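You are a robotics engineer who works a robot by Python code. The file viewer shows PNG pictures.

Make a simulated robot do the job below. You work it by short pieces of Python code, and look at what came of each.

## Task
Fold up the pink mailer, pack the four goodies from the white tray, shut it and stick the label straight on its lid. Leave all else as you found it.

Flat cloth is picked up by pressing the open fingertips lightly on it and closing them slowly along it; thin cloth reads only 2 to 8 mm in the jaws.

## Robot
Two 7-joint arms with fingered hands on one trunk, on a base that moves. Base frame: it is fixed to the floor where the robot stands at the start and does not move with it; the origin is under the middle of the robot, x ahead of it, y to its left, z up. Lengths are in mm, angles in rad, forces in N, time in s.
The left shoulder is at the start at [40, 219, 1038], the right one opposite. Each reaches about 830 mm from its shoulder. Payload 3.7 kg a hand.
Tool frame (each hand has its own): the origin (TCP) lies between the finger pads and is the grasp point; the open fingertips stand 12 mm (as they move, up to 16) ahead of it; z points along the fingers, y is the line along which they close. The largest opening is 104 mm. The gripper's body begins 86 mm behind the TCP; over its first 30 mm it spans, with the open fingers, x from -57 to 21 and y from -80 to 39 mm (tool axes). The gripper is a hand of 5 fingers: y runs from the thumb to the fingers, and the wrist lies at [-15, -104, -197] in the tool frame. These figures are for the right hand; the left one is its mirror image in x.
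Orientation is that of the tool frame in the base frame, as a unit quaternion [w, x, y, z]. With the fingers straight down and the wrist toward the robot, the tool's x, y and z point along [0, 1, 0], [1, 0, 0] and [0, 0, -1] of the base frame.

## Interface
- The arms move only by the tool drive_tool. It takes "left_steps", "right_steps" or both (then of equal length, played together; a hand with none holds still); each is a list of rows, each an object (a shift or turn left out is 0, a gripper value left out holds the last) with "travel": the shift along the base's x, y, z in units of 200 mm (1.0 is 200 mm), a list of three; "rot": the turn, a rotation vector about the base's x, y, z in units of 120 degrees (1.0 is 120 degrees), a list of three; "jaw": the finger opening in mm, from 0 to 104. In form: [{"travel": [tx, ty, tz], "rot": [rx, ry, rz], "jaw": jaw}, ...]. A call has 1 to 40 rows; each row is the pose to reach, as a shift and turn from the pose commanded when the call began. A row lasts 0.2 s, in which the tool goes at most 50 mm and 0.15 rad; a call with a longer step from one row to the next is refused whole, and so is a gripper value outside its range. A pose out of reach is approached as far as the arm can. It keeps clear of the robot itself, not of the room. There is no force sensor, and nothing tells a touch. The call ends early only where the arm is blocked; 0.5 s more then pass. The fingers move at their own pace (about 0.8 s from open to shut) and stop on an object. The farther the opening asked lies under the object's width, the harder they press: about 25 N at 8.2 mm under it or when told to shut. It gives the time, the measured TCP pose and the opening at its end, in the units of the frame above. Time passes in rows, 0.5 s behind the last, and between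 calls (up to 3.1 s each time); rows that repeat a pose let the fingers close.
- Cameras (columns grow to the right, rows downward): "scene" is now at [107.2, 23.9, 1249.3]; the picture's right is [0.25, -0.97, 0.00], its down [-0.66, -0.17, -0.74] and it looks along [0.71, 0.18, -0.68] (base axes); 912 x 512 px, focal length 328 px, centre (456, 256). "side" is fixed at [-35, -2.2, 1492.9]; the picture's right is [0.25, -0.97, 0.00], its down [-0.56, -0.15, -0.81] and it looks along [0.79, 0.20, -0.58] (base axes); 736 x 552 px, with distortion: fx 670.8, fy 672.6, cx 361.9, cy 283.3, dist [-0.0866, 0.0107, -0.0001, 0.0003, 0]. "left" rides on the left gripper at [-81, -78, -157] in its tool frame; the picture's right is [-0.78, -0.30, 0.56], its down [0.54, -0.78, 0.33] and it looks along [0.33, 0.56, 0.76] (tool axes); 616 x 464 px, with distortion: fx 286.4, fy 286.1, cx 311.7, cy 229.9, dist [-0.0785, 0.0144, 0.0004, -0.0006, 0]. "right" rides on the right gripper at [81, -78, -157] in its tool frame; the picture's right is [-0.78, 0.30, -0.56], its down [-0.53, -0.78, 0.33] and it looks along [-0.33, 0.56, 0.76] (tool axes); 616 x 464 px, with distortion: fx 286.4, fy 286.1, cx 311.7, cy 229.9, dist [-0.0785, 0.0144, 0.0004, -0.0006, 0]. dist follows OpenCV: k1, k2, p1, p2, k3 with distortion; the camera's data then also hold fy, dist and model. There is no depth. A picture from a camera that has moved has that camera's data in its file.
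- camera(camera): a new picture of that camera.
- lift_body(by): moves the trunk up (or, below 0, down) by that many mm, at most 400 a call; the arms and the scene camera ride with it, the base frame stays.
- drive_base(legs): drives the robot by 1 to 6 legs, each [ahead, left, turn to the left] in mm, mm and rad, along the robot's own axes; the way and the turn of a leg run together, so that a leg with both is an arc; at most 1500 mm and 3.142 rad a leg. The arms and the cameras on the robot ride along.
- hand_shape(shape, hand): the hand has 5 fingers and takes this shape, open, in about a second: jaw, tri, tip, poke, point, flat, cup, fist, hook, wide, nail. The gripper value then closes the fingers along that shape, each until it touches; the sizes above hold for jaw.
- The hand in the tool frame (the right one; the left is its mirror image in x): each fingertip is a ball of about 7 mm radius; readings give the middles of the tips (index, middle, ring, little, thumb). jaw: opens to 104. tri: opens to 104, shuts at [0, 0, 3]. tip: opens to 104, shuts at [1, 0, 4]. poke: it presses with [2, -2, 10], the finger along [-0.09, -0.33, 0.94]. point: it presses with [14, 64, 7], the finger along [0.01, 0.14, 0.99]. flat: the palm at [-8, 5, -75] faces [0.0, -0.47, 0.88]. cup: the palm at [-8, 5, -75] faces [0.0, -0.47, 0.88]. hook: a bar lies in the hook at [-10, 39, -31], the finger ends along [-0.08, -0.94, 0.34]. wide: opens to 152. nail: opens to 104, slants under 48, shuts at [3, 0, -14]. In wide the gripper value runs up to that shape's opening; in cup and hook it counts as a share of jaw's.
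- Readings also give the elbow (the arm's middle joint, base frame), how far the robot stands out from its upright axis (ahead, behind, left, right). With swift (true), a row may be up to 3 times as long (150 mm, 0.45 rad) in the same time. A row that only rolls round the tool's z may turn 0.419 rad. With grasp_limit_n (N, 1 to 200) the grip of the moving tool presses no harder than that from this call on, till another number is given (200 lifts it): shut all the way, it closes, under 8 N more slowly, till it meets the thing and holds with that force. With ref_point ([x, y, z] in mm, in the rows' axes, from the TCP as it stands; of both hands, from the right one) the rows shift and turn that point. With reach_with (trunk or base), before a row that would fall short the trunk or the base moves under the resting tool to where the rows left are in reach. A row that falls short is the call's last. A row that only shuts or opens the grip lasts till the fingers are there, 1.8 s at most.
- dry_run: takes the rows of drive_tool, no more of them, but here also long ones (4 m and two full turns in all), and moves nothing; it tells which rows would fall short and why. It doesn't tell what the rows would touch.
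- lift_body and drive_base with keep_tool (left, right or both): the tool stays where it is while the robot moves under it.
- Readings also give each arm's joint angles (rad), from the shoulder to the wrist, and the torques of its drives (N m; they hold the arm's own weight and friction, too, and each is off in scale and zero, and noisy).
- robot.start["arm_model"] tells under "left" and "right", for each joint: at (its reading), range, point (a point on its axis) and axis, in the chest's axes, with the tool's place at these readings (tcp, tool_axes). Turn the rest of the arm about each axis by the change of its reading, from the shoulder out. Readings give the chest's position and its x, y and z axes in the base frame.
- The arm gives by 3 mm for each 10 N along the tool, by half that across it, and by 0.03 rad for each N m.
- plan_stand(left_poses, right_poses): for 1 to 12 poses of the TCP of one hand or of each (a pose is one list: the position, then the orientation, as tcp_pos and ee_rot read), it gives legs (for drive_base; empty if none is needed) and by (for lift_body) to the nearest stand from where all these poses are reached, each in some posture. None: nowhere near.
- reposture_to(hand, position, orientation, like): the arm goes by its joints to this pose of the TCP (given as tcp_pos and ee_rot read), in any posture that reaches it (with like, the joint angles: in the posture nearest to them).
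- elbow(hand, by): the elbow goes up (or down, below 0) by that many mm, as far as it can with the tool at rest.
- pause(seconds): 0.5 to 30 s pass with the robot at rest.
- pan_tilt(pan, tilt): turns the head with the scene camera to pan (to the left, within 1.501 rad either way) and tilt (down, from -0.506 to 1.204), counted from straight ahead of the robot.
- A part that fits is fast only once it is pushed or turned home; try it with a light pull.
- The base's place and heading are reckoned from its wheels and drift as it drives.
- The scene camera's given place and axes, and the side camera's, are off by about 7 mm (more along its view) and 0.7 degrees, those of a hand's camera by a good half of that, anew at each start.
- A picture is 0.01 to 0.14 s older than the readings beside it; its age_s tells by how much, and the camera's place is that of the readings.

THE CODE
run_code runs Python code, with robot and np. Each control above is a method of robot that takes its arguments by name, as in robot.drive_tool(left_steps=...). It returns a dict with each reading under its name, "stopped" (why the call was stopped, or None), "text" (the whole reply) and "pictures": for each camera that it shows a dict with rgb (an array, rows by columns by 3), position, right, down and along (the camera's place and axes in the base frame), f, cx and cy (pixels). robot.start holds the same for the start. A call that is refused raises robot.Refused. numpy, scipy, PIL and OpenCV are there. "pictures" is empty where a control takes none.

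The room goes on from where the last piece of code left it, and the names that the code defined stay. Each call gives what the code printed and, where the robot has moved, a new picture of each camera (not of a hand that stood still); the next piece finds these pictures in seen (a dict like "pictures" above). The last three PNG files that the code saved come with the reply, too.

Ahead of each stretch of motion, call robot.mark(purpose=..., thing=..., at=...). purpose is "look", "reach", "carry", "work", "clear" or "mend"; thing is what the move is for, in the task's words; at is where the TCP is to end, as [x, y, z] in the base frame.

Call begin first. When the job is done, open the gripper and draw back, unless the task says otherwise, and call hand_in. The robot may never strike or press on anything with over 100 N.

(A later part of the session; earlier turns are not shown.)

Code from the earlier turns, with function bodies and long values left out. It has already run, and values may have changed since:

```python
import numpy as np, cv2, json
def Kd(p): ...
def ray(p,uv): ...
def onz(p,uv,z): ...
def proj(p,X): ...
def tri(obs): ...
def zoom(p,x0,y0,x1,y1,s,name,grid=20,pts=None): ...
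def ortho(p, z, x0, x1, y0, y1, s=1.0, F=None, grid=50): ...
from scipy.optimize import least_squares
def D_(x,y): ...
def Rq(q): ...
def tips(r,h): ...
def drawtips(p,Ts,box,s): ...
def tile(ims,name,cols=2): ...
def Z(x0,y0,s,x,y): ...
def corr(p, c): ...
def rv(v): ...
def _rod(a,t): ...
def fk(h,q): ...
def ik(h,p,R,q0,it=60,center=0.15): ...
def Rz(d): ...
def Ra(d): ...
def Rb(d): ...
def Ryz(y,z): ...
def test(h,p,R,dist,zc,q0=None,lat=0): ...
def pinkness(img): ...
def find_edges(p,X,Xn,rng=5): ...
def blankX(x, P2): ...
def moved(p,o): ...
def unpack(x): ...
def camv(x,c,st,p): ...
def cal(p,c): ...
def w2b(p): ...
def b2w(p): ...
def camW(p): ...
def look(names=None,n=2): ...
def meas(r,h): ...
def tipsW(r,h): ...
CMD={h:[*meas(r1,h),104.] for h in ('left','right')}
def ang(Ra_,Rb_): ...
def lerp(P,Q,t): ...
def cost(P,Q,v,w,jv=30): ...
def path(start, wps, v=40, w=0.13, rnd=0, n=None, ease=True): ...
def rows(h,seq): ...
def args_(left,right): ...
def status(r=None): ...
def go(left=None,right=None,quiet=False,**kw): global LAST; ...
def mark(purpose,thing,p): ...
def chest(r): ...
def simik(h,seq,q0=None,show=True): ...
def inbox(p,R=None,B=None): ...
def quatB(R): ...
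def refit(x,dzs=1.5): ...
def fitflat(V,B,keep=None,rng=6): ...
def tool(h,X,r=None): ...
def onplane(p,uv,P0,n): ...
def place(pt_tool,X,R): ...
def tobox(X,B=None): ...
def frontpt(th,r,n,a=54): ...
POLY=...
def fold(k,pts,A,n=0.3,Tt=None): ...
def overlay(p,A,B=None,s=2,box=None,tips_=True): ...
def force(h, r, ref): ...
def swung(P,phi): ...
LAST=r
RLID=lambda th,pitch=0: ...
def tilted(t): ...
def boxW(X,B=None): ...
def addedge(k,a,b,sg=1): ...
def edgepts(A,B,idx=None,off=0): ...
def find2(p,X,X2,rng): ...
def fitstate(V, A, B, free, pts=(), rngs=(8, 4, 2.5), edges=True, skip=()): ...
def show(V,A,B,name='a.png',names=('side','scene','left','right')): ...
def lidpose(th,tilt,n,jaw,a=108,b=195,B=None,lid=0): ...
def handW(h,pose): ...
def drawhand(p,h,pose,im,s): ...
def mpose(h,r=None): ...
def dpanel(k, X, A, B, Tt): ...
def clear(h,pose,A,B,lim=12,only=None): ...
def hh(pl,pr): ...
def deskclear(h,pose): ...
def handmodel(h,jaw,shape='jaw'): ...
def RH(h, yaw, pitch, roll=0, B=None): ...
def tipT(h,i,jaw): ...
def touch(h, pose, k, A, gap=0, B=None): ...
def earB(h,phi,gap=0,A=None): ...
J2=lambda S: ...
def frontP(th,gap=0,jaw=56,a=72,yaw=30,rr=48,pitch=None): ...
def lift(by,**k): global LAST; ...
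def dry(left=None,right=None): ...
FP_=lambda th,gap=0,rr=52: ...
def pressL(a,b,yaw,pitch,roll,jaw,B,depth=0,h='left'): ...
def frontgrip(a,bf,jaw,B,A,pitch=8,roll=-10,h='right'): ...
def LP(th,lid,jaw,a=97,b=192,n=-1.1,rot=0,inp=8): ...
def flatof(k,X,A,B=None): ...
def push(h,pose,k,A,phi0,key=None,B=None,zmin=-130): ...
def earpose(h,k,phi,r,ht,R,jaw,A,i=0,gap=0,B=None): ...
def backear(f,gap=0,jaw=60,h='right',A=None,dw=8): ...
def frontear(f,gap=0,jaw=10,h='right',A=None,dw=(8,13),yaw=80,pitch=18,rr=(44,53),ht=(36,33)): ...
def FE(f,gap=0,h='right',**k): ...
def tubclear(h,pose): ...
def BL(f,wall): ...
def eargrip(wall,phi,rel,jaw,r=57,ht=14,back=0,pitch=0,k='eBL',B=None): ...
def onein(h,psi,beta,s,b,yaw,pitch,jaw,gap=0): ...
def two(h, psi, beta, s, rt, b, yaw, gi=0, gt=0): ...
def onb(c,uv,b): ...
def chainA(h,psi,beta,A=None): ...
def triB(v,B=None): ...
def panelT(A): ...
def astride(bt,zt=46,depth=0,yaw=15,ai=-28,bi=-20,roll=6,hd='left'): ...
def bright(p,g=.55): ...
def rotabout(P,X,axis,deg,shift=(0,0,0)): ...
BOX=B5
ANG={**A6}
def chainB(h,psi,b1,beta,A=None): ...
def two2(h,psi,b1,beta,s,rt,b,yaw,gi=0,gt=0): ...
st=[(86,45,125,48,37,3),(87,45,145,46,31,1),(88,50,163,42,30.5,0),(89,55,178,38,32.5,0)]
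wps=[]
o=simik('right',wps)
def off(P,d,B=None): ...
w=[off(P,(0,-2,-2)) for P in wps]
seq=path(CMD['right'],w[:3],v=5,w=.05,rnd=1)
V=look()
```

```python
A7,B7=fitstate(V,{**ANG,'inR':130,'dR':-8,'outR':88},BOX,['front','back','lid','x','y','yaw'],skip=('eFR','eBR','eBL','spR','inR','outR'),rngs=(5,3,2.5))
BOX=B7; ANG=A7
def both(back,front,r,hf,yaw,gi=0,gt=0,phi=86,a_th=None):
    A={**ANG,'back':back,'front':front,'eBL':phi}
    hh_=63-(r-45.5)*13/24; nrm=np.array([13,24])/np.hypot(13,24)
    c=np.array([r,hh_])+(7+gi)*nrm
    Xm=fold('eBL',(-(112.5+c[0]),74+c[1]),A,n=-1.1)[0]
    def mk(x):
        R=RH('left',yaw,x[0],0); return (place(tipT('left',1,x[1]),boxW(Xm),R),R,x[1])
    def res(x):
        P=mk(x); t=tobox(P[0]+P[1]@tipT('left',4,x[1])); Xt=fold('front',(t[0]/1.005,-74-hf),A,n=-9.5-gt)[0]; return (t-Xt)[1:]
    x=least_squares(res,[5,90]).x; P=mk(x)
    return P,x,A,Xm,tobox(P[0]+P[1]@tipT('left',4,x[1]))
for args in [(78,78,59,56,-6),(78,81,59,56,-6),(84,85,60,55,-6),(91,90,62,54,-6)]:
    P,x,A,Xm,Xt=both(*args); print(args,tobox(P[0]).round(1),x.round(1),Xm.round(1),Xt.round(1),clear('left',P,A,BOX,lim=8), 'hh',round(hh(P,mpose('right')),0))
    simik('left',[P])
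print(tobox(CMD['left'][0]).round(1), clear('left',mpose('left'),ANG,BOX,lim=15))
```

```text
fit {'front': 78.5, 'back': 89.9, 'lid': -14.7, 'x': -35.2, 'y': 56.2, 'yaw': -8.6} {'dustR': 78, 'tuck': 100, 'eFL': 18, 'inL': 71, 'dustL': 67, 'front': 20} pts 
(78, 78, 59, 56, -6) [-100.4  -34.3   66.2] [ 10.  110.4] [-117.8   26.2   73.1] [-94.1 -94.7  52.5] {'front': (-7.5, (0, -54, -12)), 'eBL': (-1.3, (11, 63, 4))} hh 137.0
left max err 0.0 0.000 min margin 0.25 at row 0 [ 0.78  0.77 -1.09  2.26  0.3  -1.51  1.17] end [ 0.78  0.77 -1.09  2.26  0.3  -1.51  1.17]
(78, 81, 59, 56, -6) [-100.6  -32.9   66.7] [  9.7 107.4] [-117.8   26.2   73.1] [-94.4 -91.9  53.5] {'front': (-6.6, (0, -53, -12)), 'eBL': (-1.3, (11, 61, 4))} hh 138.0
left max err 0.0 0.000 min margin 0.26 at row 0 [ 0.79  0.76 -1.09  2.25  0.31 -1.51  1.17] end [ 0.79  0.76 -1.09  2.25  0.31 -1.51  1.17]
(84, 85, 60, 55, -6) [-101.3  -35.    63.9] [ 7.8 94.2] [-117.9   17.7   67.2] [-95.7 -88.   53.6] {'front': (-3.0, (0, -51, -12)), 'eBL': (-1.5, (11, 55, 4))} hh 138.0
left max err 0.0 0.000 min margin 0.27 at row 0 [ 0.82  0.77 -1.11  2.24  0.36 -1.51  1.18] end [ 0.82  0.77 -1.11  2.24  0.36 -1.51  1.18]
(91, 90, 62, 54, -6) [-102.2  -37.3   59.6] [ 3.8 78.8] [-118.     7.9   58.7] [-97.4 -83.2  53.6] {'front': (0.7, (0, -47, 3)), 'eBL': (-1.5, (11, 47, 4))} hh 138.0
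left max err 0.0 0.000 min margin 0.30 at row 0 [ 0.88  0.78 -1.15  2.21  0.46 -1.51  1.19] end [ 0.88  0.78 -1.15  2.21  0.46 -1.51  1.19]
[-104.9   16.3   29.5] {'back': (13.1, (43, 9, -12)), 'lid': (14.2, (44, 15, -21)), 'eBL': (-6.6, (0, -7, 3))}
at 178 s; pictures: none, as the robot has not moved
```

```python
def both(back,front,r,zt,yaw,gi=0,gt=0,phi=86,jaw=None):
    A={**ANG,'back':back,'front':front,'eBL':phi}; Tt=panelT(A)
    hh_=63-(r-45.5)*13/24; nrm=np.array([13,24])/np.hypot(13,24)
    c=np.array([r,hh_])+(7.3+gi)*nrm
    Xm=fold('eBL',(-(112.5+c[0]),74+c[1]),A,n=-1.1)[0]
    def mk(x):
        R=RH('left',yaw,x[0],0); return (place(tipT('left',1,x[1]),boxW(Xm),R),R,x[1])
    def gapf(P):
        C,Rr,Ct=handW('left',P); m=Ct[:,1]<-20; return (dpanel('front',C[m],A,BOX,Tt)-Rr[m]).min()
    def pit(j): return np.degrees(np.arcsin((Xm[2]-zt)/(j+14)))-np.degrees(np.arctan2(-1,j+14))
    if jaw is None:
        js=np.arange(72,105,4); g=[gapf(mk((pit(j),j))) for j in js]; jaw=float(np.interp(gt,g,js))
    P=mk((pit(jaw),jaw))
    return P,(round(pit(jaw),1),round(jaw,1),round(gapf(P),1)),A,Xm,tobox(P[0]+P[1]@tipT('left',4,jaw))
for args in [(78,78,59,60,-6),(78,85,59,60,-6),(84,87,60,58,-6),(91,90,62,56,-6)]:
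    P,x,A,Xm,Xt=both(*args); print(args,tobox(P[0]).round(1),x,Xm.round(1),Xt.round(1),clear('left',P,A,BOX,lim=8))
C,Rr,Ct=handW('left',(np.zeros(3),np.eye(3),104)); m=(Ct[:,1]<-20)&(Ct[:,2]>-60); print(np.c_[Ct[m],Rr[m]].round(1))
m=(abs(Ct[:,0]-11)<3)&(Ct[:,1]>20)&(Ct[:,2]>-60); print(np.c_[Ct[m],Rr[m]].round(1))
```

```text
(78, 78, 59, 60, -6) [-100.7  -31.5   70.2] (np.float64(7.0), 104.0, np.float64(-8.6)) [-117.8   26.1   73.4] [-94.6 -89.3  60. ] {'front': (-8.6, (0, -57, -2)), 'eBL': (-1.0, (11, 59, 4))}
(78, 85, 59, 60, -6) [-100.7  -31.5   70.2] (np.float64(7.0), 104.0, np.float64(-2.7)) [-117.8   26.1   73.4] [-94.6 -89.3  60. ] {'front': (-2.7, (0, -55, -7)), 'eBL': (-1.0, (11, 59, 4))}
(84, 87, 60, 58, -6) [-101.3  -35.3   66.2] (np.float64(5.5), 94.4, np.float64(0.5)) [-117.9   17.6   67.5] [-95.7 -88.7  58. ] {'front': (0.5, (0, -52, -7)), 'eBL': (-1.2, (11, 55, 4))}
(91, 90, 62, 56, -6) [-102.3  -37.3   61. ] (np.float64(2.4), 78.5, np.float64(0.8)) [-118.1    7.7   58.9] [-97.5 -83.1  56. ] {'front': (0.8, (0, -47, 3)), 'eBL': (-1.3, (11, 47, 4))}
[[  2.1 -42.1 -56.1  11.5]
 [  2.  -43.  -51.   11. ]
 [  2.  -43.  -51.   11. ]
 [  1.7 -44.3 -45.3  10.8]
 [  1.3 -45.7 -39.7  10.5]
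 [  1.  -47.  -34.   10.2]
 [  0.7 -48.3 -28.3  10. ]
 [  0.3 -49.7 -22.7   9.8]
 [ -0.  -51.  -17.    9.5]
 [ -0.  -51.  -17.    9.5]
 [ -0.  -53.  -12.    9. ]
 [ -0.  -55.   -7.    8.5]
 [ -0.  -57.   -2.    8. ]
 [ -0.  -59.    3.    7.5]]
[[ 11.8  46.  -57.5  10.2]
 [ 11.8  50.  -53.8  10. ]
 [ 11.7  54.  -50.1   9.8]
 [ 11.7  58.  -46.4   9.7]
 [ 11.7  62.  -42.7   9.5]
 [ 11.7  62.  -42.7   9.5]
 [ 11.6  62.7 -37.    9.2]
 [ 11.5  63.4 -31.2   8.9]
 [ 11.5  64.2 -25.5   8.6]
 [ 11.4  64.9 -19.7   8.3]
 [ 11.3  65.6 -14.    8. ]
 [ 11.3  65.6 -14.    8. ]
 [ 11.2  63.4  -8.    7.7]
 [ 11.1  61.2  -2.    7.5]
 [ 11.   59.    4.    7.2]]
at 178 s; pictures: none, as the robot has not moved
```

```python
def earTop(back,r,pitch,jaw,yaw=-6,gi=0,phi=86):
    A={**ANG,'back':back,'eBL':phi}
    hh_=63-(r-45.5)*13/24; nrm=np.array([13,24])/np.hypot(13,24); c=np.array([r,hh_])+(7.3+gi)*nrm
    Xm=fold('eBL',(-(112.5+c[0]),74+c[1]),A,n=-1.1)[0]; R=RH('left',yaw,pitch,0)
    return (place(tipT('left',1,jaw),boxW(Xm),R),R,jaw)
A78={**ANG,'back':78,'front':78,'eBL':86}
Ph=off(earTop(78,57,-2,104),(0,0,9))
print(tobox(Ph[0]).round(1),clear('left',Ph,A78,BOX,lim=15))
L0=CMD['left']
def mid(P,Q,t): return lerp(P,Q,t)
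w1=(L0[0],L0[1],16)
w2=off((L0[0],L0[1],20),(0,-8,45))
Pm=lerp(w2,Ph,.5); w3=(boxW((-103,-14,98)).ravel(),Pm[1],55)
w4=off(Ph,(0,-3,10))
seqL=[w1]+path(w1,[w2,w3,w4,Ph],v=25,w=.14,rnd=2)
print(len(seqL))
for i,P in enumerate(seqL): print(i,tobox(P[0]).round(0),round(P[2]),clear('left',P,A78,BOX,lim=8),round(hh(P,mpose('right'))))
o=simik('left',seqL)
R1=(mpose('right')[0]+Rz(BOX[1])@np.array([-1,-3,-1.]),CMD['right'][1],47)
seqR=path(CMD['right'],[R1],n=2,ease=False); seqR=[(p,R,47) for p,R,j in seqR]; seqR+= [seqR[-1]]*(len(seqL)-2)
dry(left=seqL,right=seqR)
```

```text
[-100.6  -29.1   89.1] {'front': (13.4, (0, -59, 3)), 'eBL': (7.7, (11, 59, 4))}
16
0 [-105.   16.   29.] 16 {'eBL': (-6.2, (0, -15, 3))} 104
1 [-105.   14.   41.] 17 {'eBL': (-6.5, (0, -15, 3))} 102
2 [-105.    9.   64.] 21 {'eBL': (-0.2, (0, -17, 3))} 100
3 [-105.    4.   77.] 27 {} 102
4 [-104.    0.   83.] 33 {} 103
5 [-104.   -3.   87.] 38 {} 103
6 [-104.   -7.   90.] 44 {} 105
7 [-103.  -10.   93.] 50 {} 108
8 [-103.  -13.   95.] 57 {} 111
9 [-103.  -17.   97.] 64 {} 114
10 [-102.  -20.   98.] 71 {} 119
11 [-102.  -23.   99.] 79 {} 124
12 [-101.  -26.   99.] 86 {} 130
13 [-101.  -28.   98.] 94 {} 136
14 [-101.  -31.   96.] 102 {} 143
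15 [-101.  -29.   89.] 104 {'eBL': (7.7, (11, 59, 4))} 143
left max err 0.0 0.000 min margin 0.35 at row 13 [ 1.12  0.81 -1.22  2.16  0.75 -1.44  1.04] end [ 1.14  0.78 -1.28  2.14  0.73 -1.52  1.23]
16 rows: every row is in reach
at 180 s; pictures: scene, side
```

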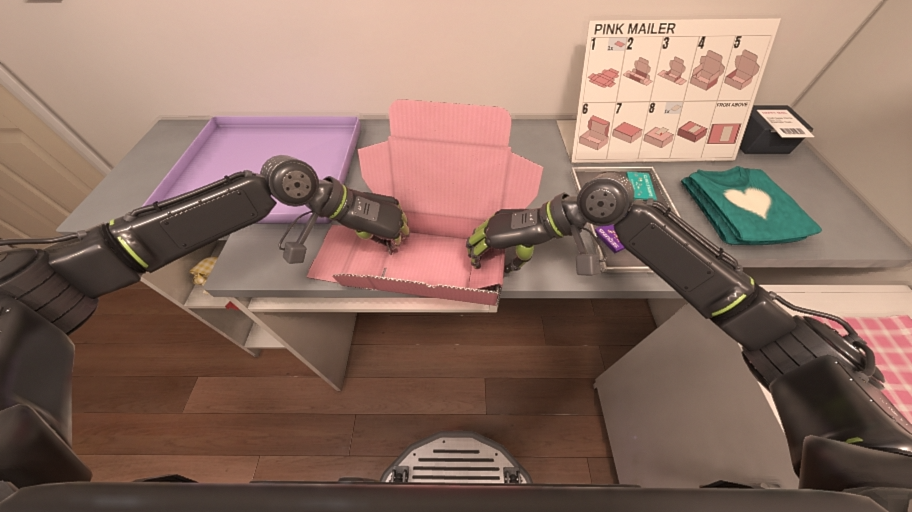

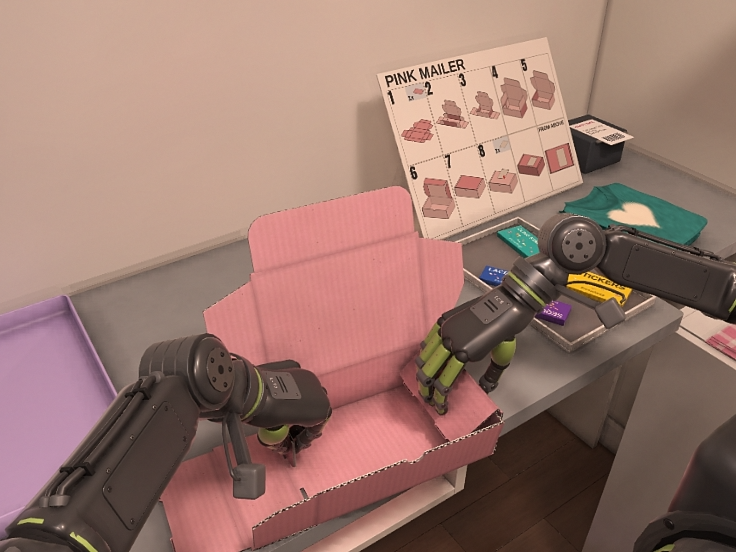

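```python
w1=off((L0[0],L0[1],22),(-2,0,0))
w2=off((L0[0],L0[1],28),(-4,-8,47))
seqL=[w1]+path(w1,[w2,w3,w4,Ph],v=25,w=.14,rnd=2)
seqR=path(CMD['right'],[R1],n=2,ease=False); seqR=[(p,R,47) for p,R,j in seqR]; seqR+= [seqR[-1]]*(len(seqL)-2)
mark('mend','front and back walls of the pink mailer',Ph[0])
go(left=seqL,right=seqR)
V=look()
A8,B8=fitstate(V,{**ANG,'back':79,'eBL':86,'inR':126},BOX,['front','back','lid','x','y','yaw'],skip=('eFR','eBR','eBL','spR','inR','outR'),rngs=(8,4,2.5))
show(V,A8,B8,'a.png')
```

```text
left p [-139.4   42.8   89.8] err [-0.3  0.4  0.7] rot err [0.3 0.  0.3] gap 98.1 q [ 1.16  0.78 -1.28  2.16  0.74 -1.53  1.24]
   tips [[-5.6, 57.0, 2.9], [10.9, 59.2, 3.9], [27.5, 60.8, 0.4], [42.4, 53.3, -16.8], [0.0, -60.2, 1.8]] tq [11.73, 0.86, 6.04, 1.34, -0.77, 0.18, 0.05]
right p [66.  24.9 44.3] err [1.5 1.8 2.6] rot err [ 0.   0.1 -0.2] gap 46.0 q [ 0.74  0.68 -0.84  1.82  1.44 -1.15 -0.63]
   tips [[5.2, 30.7, 4.7], [-10.5, 30.2, 4.3], [-28.5, 30.3, 1.0], [-42.0, 31.5, -11.9], [-0.4, -31.5, 3.1]] tq [13.24, 3.73, 2.86, 2.56, 0.57, 0.68, 0.08]
t 186.2 stopped None chest [213.2, -247.6, 1206.6]
fit {'front': 81.9, 'back': 80.0, 'lid': -16.7, 'x': -28.2, 'y': 52.8, 'yaw': -5.2} {'dustR': 54, 'tuck': 98, 'inL': 60, 'dustL': 85, 'eFL': 10, 'front': 22} pts
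at 186 s; pictures: scene, left, side, a.png
```

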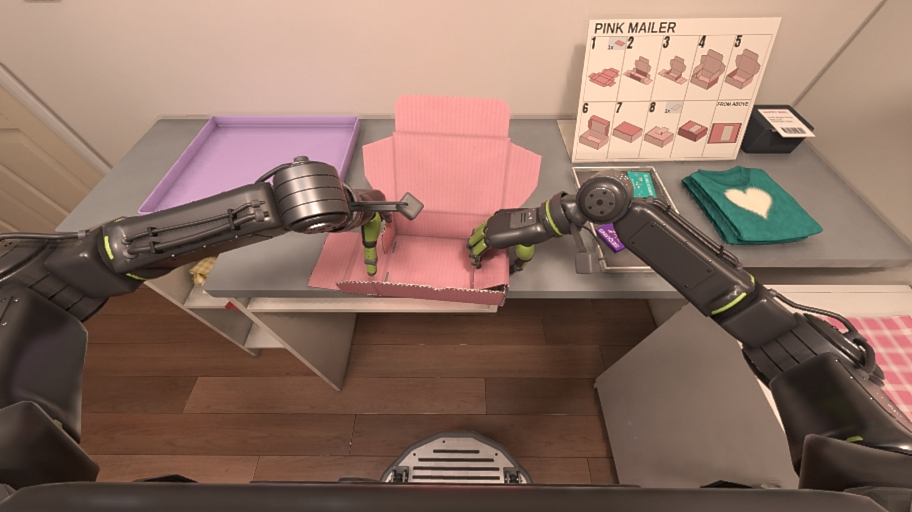

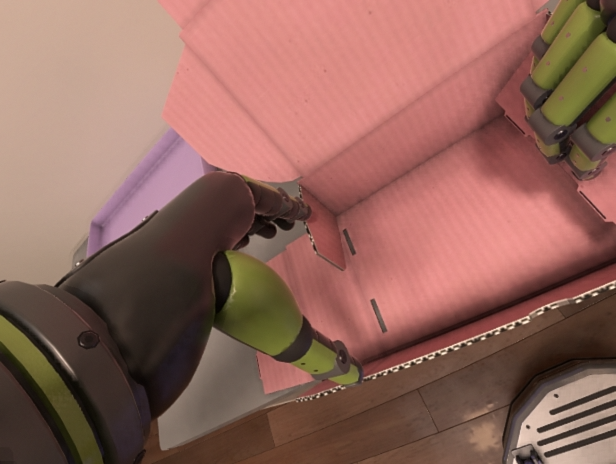

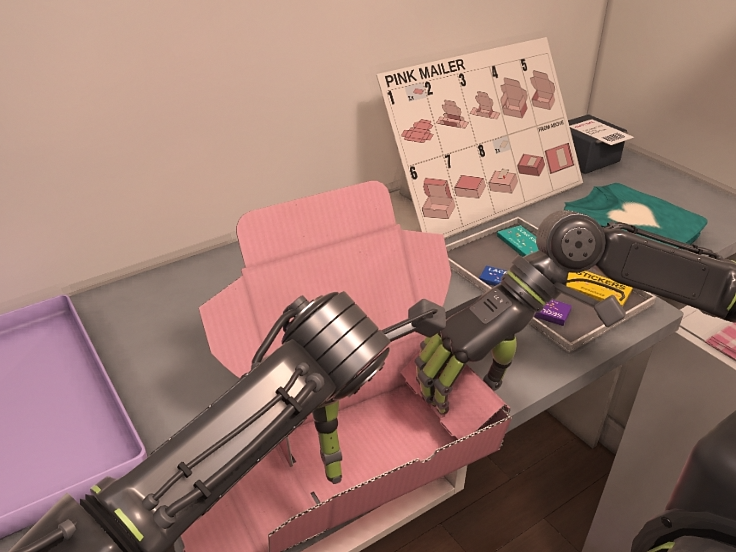

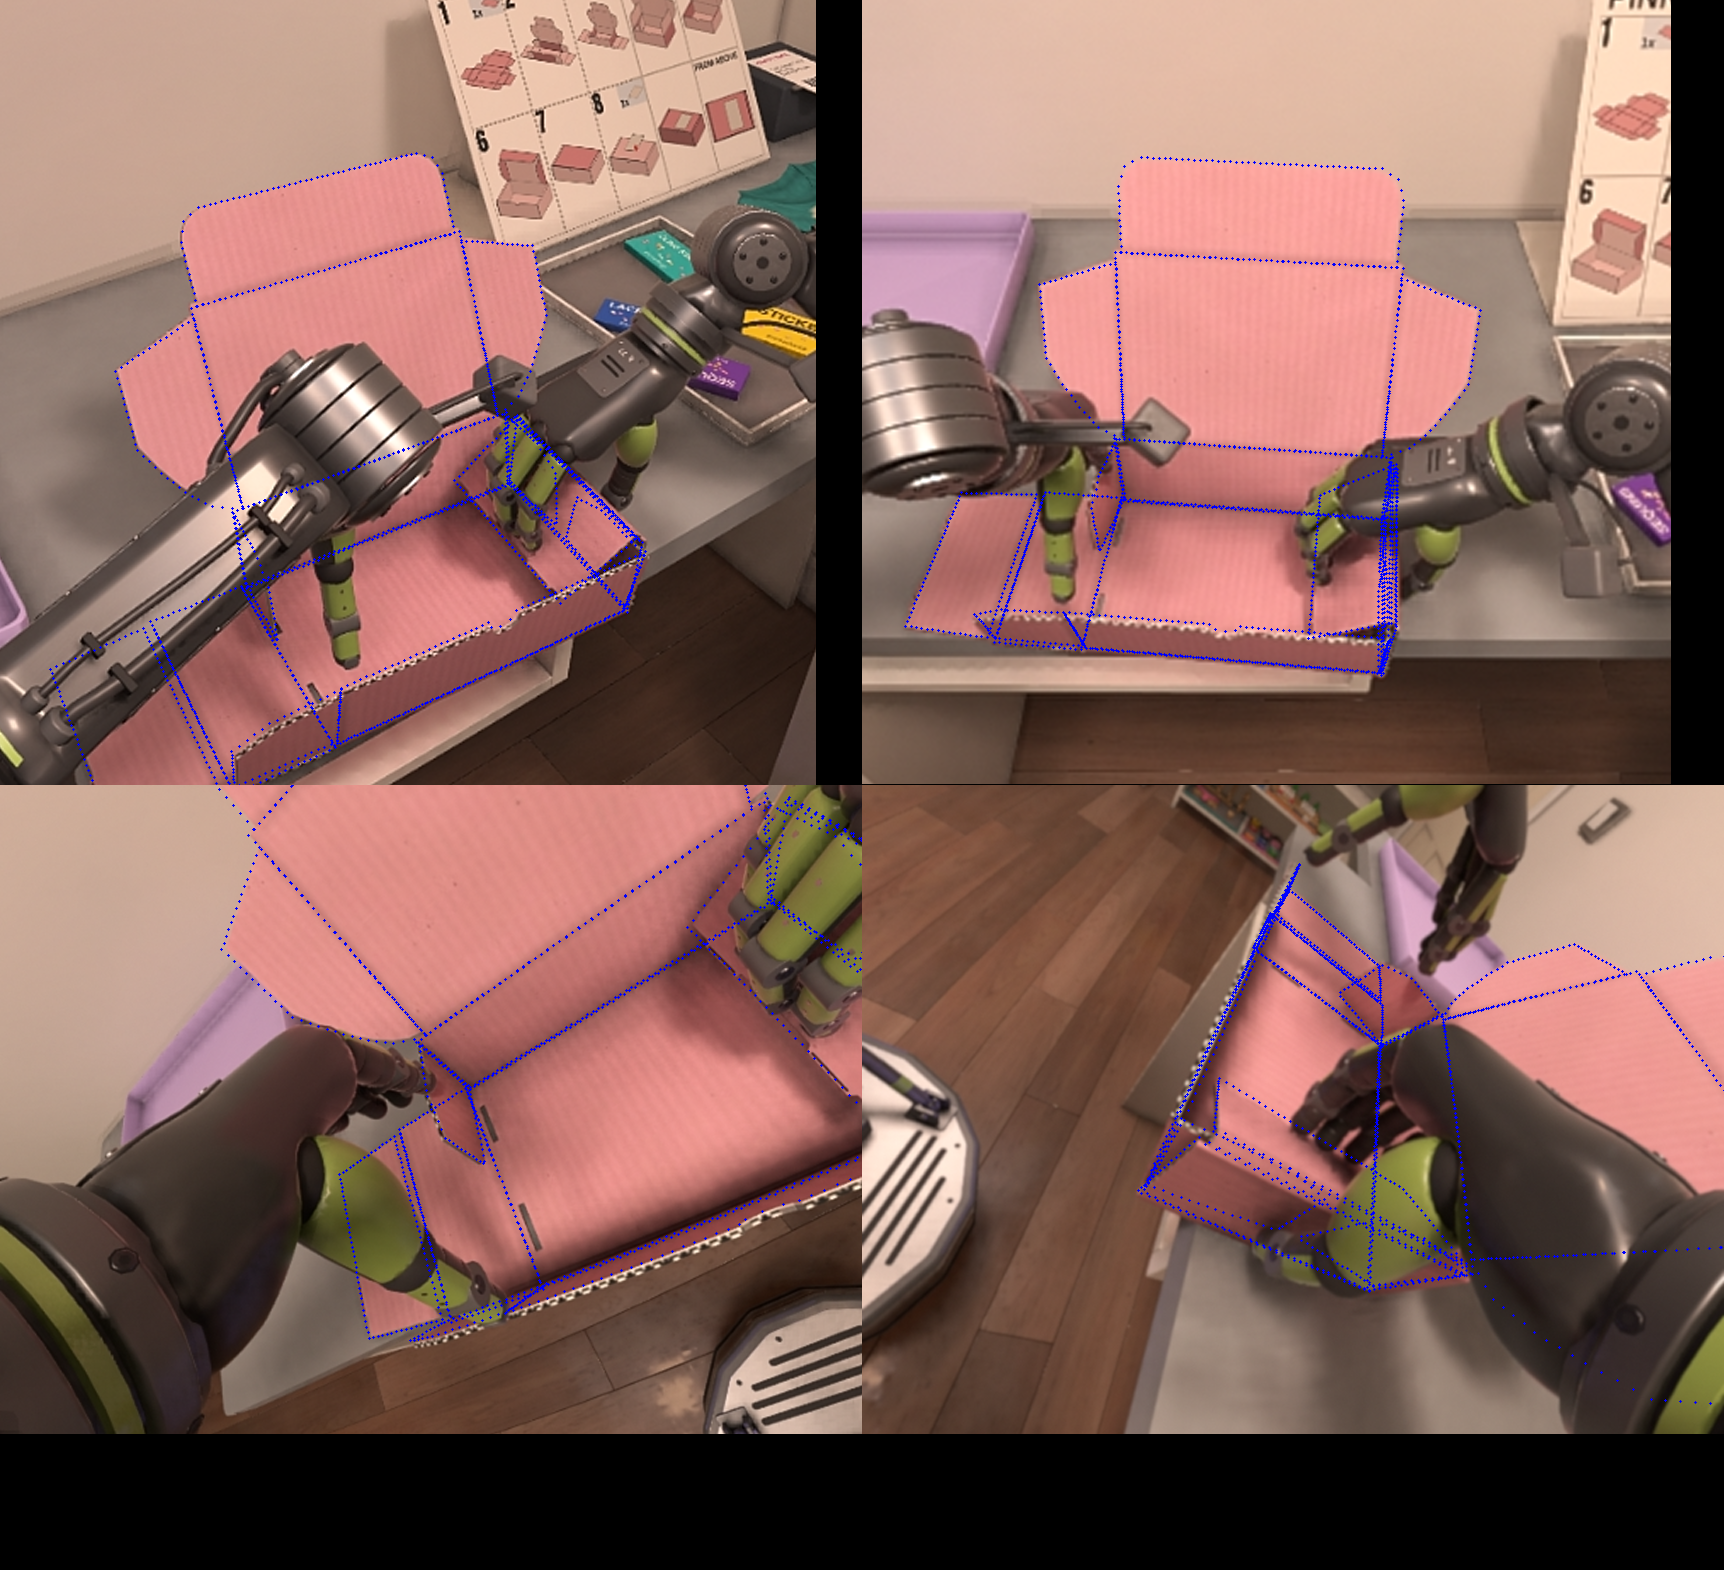

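```python
BOX=B8; ANG=A8
def ptsov(c,X): return proj(V[c],boxW(X,BOX))
E=fold('eBL',POLY['eBL'],ANG,n=-1.1); F=fold('front',POLY['front'],ANG,n=-1.1)
zoom(V['left'],270,160,390,290,8,'a.png',10,pts=ptsov('left',E))
zoom(V['right'],330,90,450,200,8,'b.png',10,pts=ptsov('right',E))
zoom(V['scene'],325,200,525,315,6,'c.png',10,pts=np.r_[ptsov('scene',E),ptsov('scene',F)])
print([tobox(t).round(1) for t in tipsW(LAST,'left')]); print([tobox(t).round(1) for t in tipsW(LAST,'right')]); print(E.round(1))
```

```text
[array([-107. ,   37.2,   85.2]), array([-123.6,   38.6,   84.1]), array([-140.3,   39.4,   87.6]), array([-154.8,   31.7,  105. ]), array([-106.8,  -80. ,   89.8])]
[array([ 65. , -22.4,  44.3]), array([66.6, -6.8, 44.6]), array([68.1, 11.1, 47.9]), array([69.8, 24.6, 60.8]), array([127. , -20.8,  36.5])]
[[-113.5   75.     2.8]
 [-118.1    9.3   14.3]
 [-118.3    6.8   17.3]
 [-118.3   14.5   60.8]
 [-116.7   40.4   69.6]
 [-113.5   85.7   63.6]]
at 186 s; pictures: a.png, b.png, c.png
```

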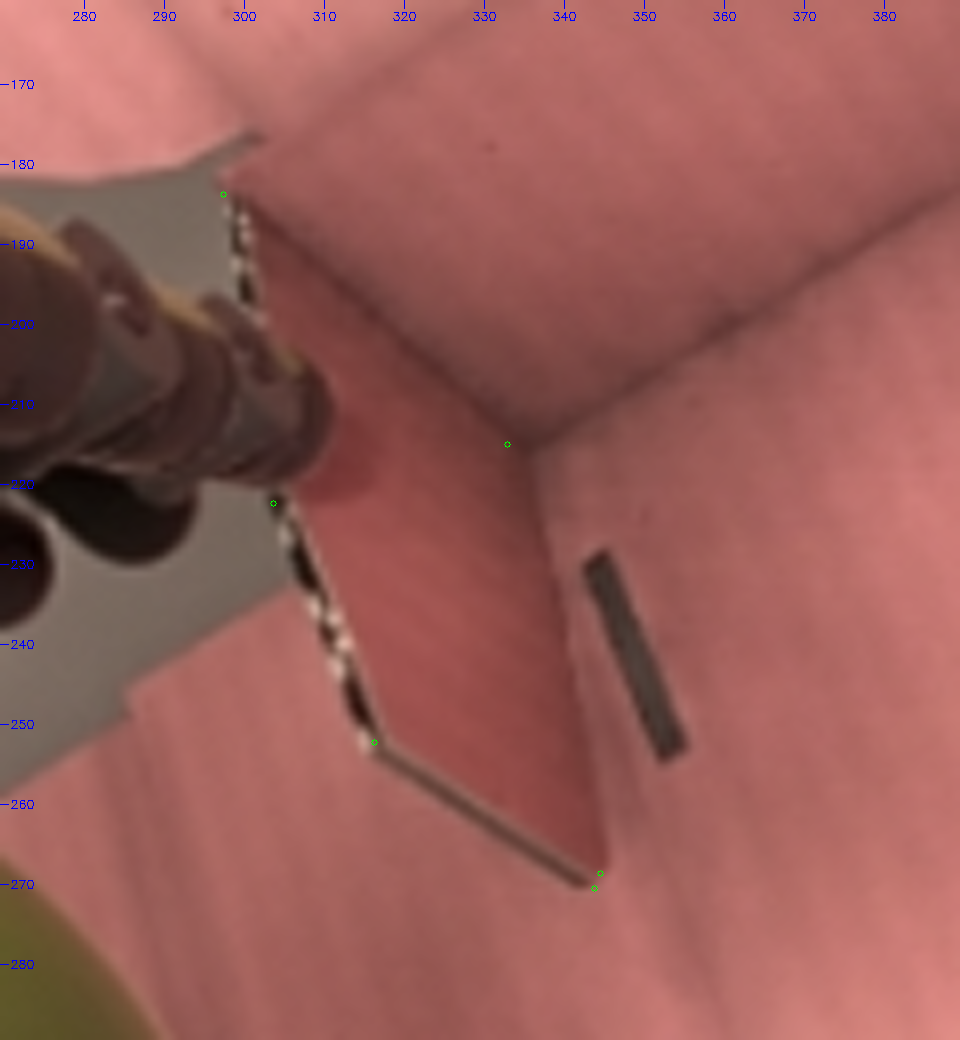

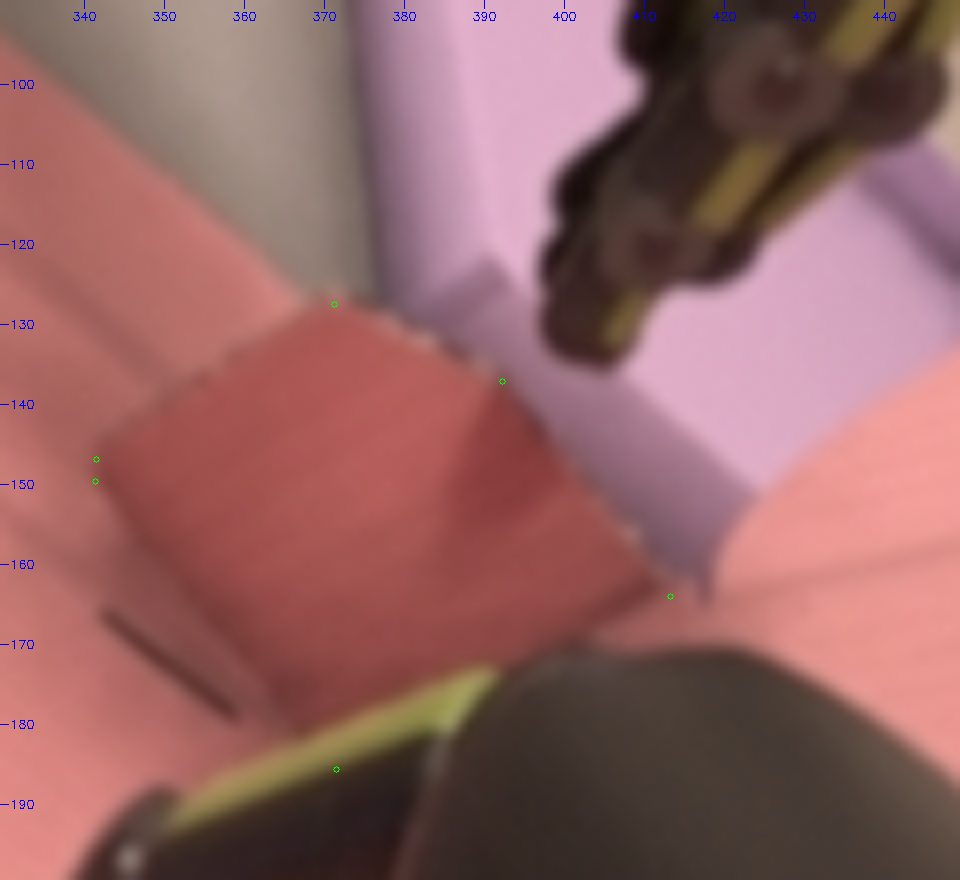

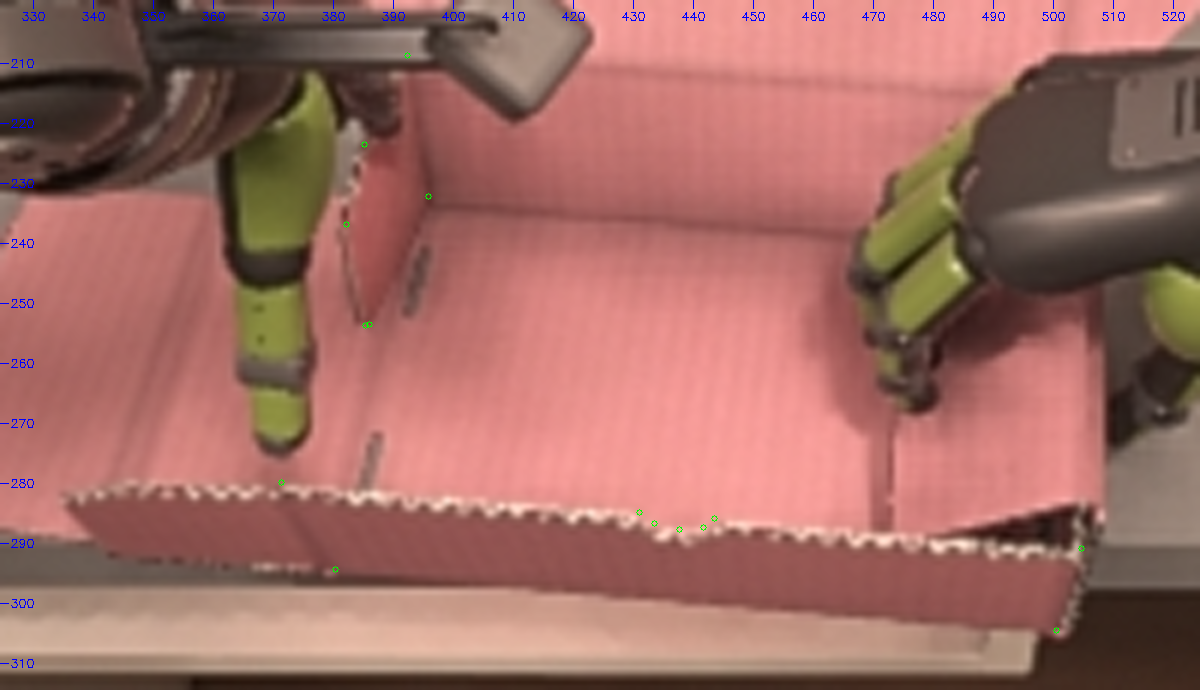

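```python
ANG['front']=79.5
P1=earTop(80,54,-2,104,gi=3); P2=earTop(80,54,-2,104,gi=-.5); P3=earTop(85,56,-2,104,gi=-1.2); P4=earTop(90.5,58,-1,104,gi=-1.8); P5=earTop(90.5,58,2,80,gi=-1.8)
for P,bk in [(P1,80),(P2,80),(P3,85),(P4,90.5),(P5,90.5)]: print(tobox(P[0]).round(1),clear('left',P,{**ANG,'back':bk},BOX,lim=8), clear('left',P,{**ANG,'back':bk,'front':90},BOX,lim=8,only=['front']))
seq=path(CMD['left'],[P1,(*P2,4),(*P3,5),(*P4,5)],v=8,w=.1,rnd=0)+[earTop(90.5,58,-1+3*t,104-24*t,gi=-1.8) for t in np.arange(1,7)/6]
print(len(seq))
mark('work','front and back walls of the pink mailer',P5[0])
go(left=seq)
V=look()
A9,B9=fitstate(V,{**ANG,'back':89,'front':88},BOX,['front','back','lid','x','y','yaw'],skip=('eFR','eBR','eBL','spR','inR','outR'),rngs=(8,4,2.5))
show(V,A9,B9,'a.png')
```

```text
[-100.5  -29.3   82.4] {'front': (6.4, (0, -59, 3)), 'eBL': (2.1, (11, 59, 4))} {}
[-100.4  -28.2   79. ] {'front': (3.0, (0, -59, 3)), 'eBL': (-1.5, (11, 59, 4))} {'front': (7.7, (0, -59, 3))}
[-100.5  -36.3   73.3] {'front': (1.4, (0, -59, 3)), 'eBL': (-2.2, (11, 59, 4))} {}
[-100.6  -44.4   65.2] {'front': (4.1, (0, -55, -7)), 'eBL': (-2.8, (11, 59, 4))} {}
[-101.8  -32.6   62.5] {'front': (-3.0, (0, -47, -7)), 'eBL': (-2.8, (11, 47, 4))} {'front': (-3.8, (0, -47, 3))}
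14
left p [-133.5   29.6   62.2] err [-0.9  0.2 -0.3] rot err [-0.1 -0.  -0.1] gap 80.1 q [ 1.07  0.77 -1.34  2.21  0.54 -1.55  1.37]
   tips [[-6.2, 46.7, 3.7], [11.0, 46.8, 3.7], [27.3, 46.4, 0.4], [42.5, 48.4, -15.0], [-0.4, -49.7, 3.5]] tq [10.68, 0.68, 5.39, 1.82, -0.82, 0.17, 0.01]
right p [66.2 24.7 44. ] err [1.7 1.6 2.3] rot err [-0.1  0.2 -0.2] gap 46.8 q [ 0.74  0.68 -0.84  1.82  1.44 -1.15 -0.63]
   tips [[5.7, 30.9, 4.4], [-11.0, 30.4, 2.2], [-28.5, 30.3, 1.0], [-42.0, 31.5, -11.9], [-0.7, -31.8, 3.1]] tq [14.04, 3.43, 2.84, 2.62, 0.65, 0.8, 0.08]
t 189.5 stopped None chest [213.3, -247.8, 1206.6]
fit {'front': 96.6, 'back': 86.3, 'lid': -4.8, 'x': -30.3, 'y': 49.1, 'yaw': -8.0} {'dustR': 14, 'tuck': 3, 'front': 5, 'eFL': 3, 'inL': 9} pts
at 189 s; pictures: scene, left, side, a.png
```

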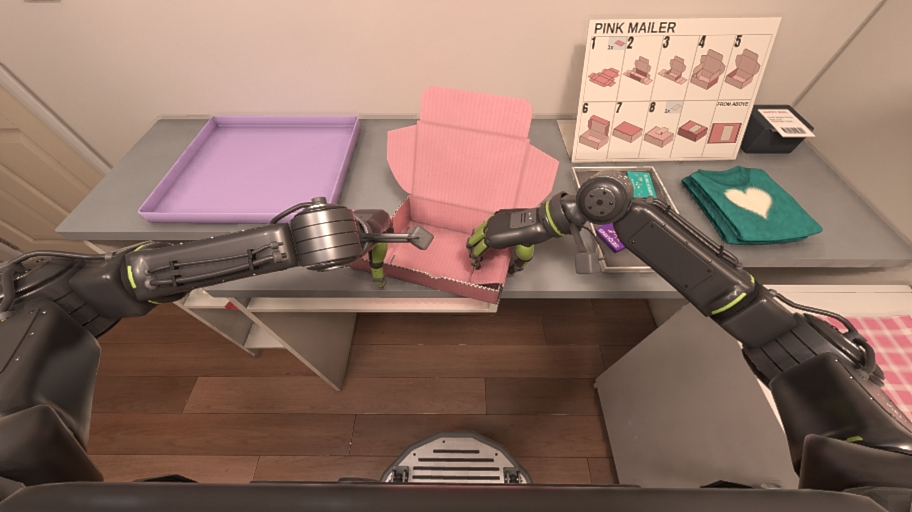

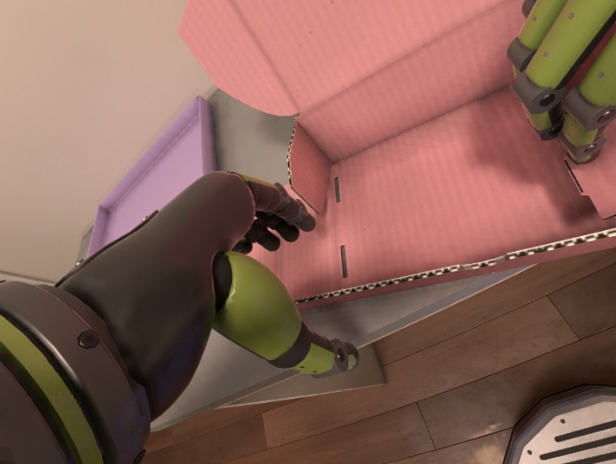

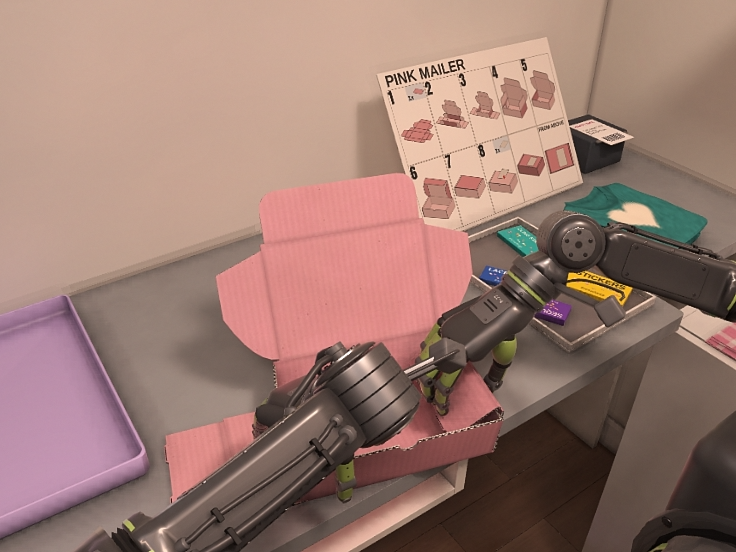

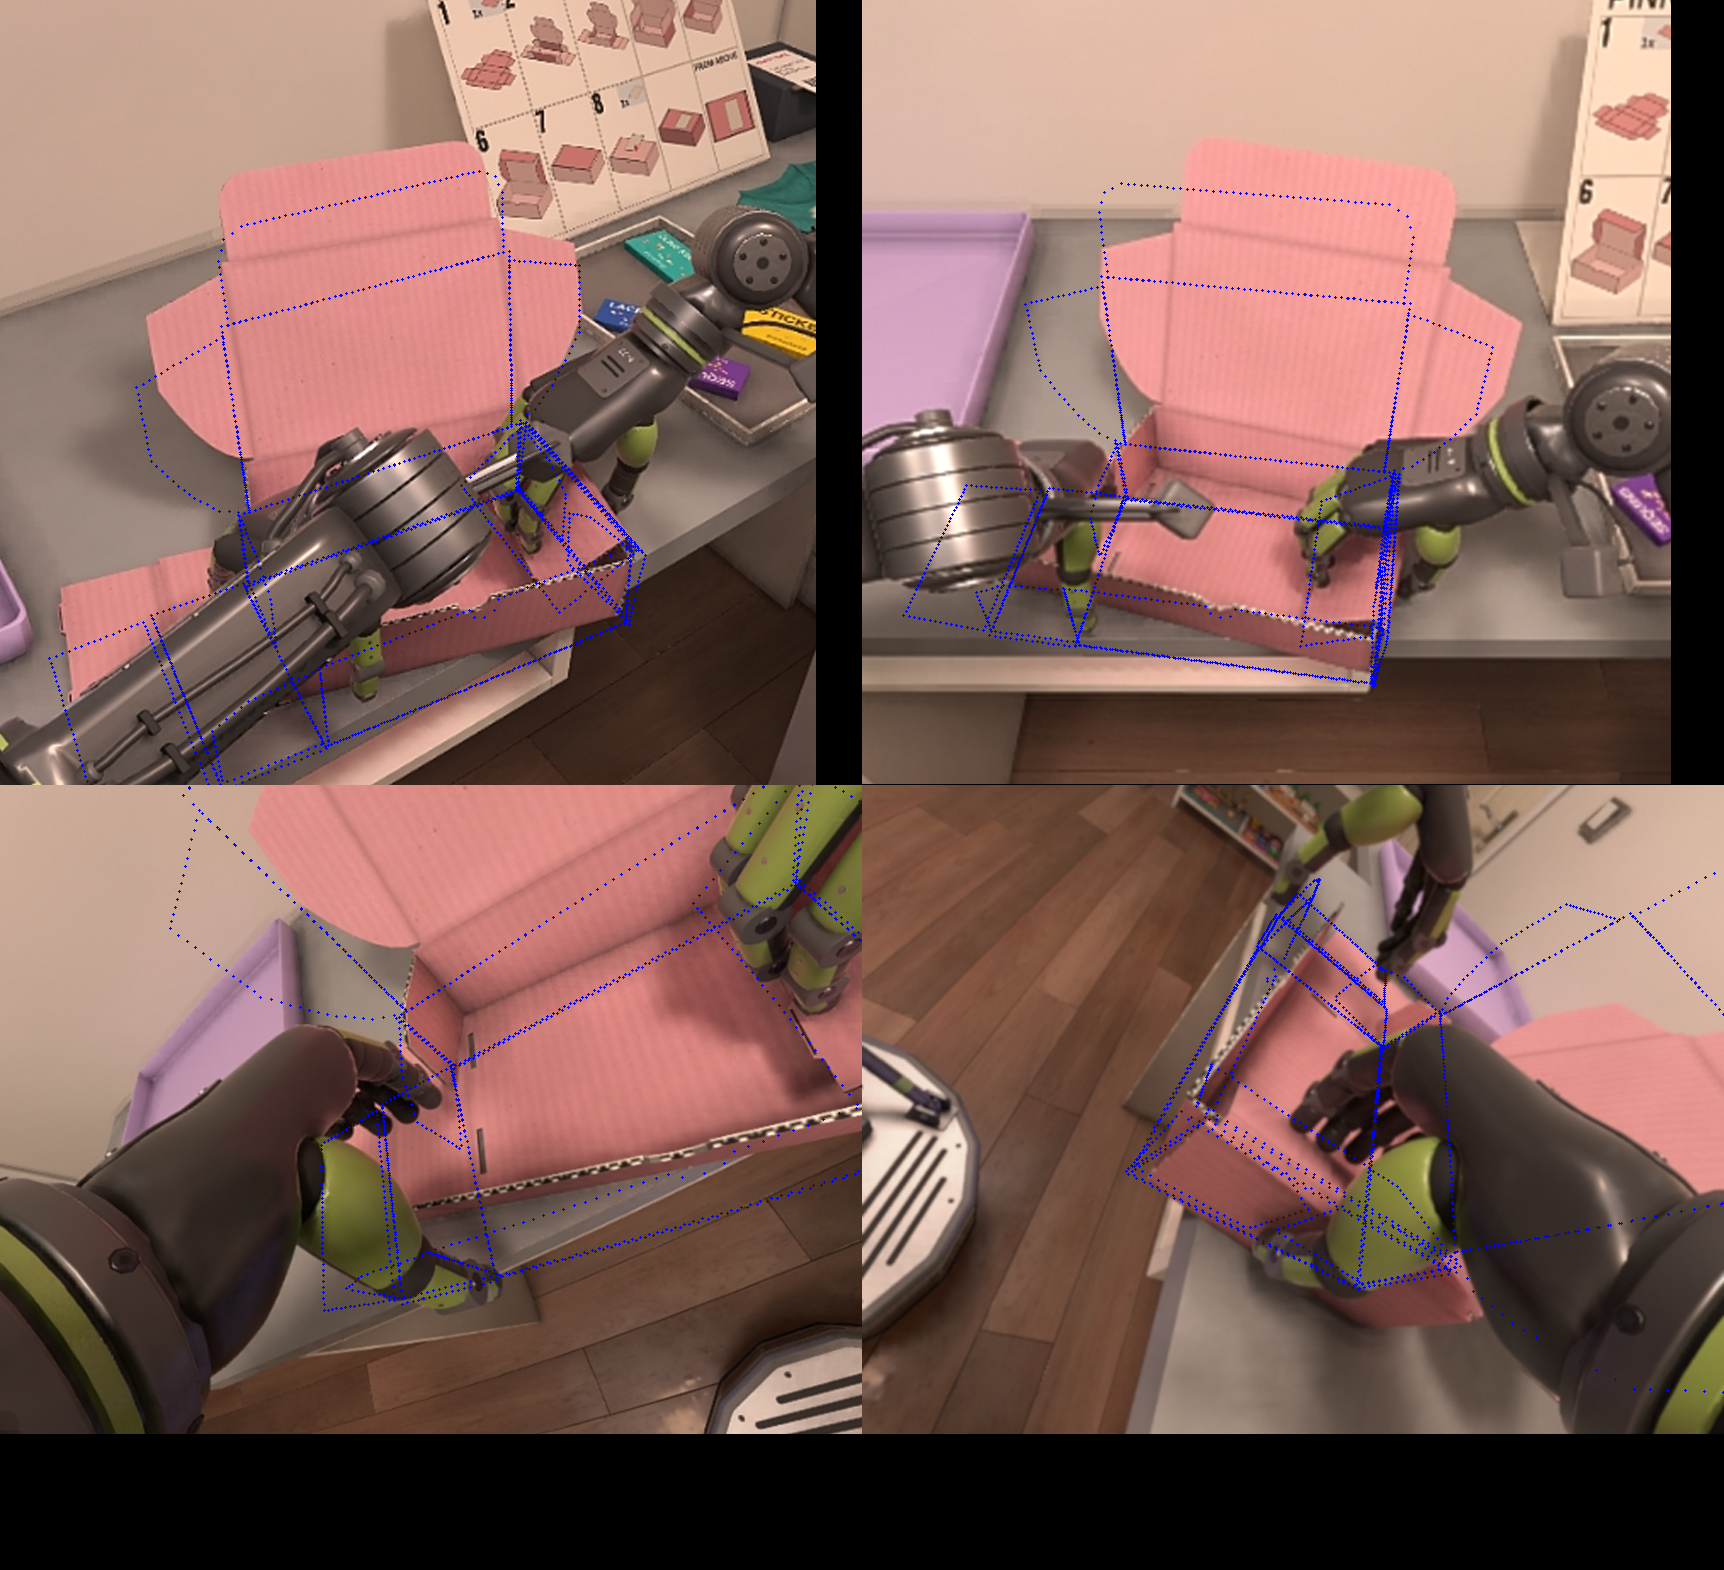

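```python
pts=[('scene','tuck',(-100,284),(418,131)),('scene','tuck',(100,284),(529,140)),('scene','dustL',(-163.5,258),(388,130)),('scene','dustR',(163.5,258),(559,161)),('scene','base',(115,-74),(497,304)),('left','base',(-109,54),(336.5,178)),('left','base',(-109,-54),(345,277)),('side','inL',(-256.5,68),(166,435))]
A9,B9=fitstate(V,{**ANG,'back':79,'front':79,'lid':-16},[np.array([-20,75,0.]),-17,0],['front','back','lid','x','y','yaw'],pts=pts[2:],edges=False)
A9,B9=fitstate(V,A9,B9,['front','back','lid','x','y','yaw'],skip=('eFR','eBR','eBL','spR','inR','outR'),rngs=(8,4,2.5))
show(V,A9,B9,'a.png')
```

```text
fit {'front': 79.0, 'back': 77.9, 'lid': -14.7, 'x': -19.3, 'y': 72.7, 'yaw': -16.3} {} pts [ 0.1  0.2  1.   0.1 -0.2  0.1  0.2 -0.6  0.6  0.2 -1.7  0.2]
fit {'front': 79.6, 'back': 81.8, 'lid': -18.7, 'x': -18.3, 'y': 74.7, 'yaw': -15.9} {'dustR': 53, 'tuck': 88, 'inL': 28, 'dustL': 96, 'front': 27} pts
at 189 s; pictures: a.png
```

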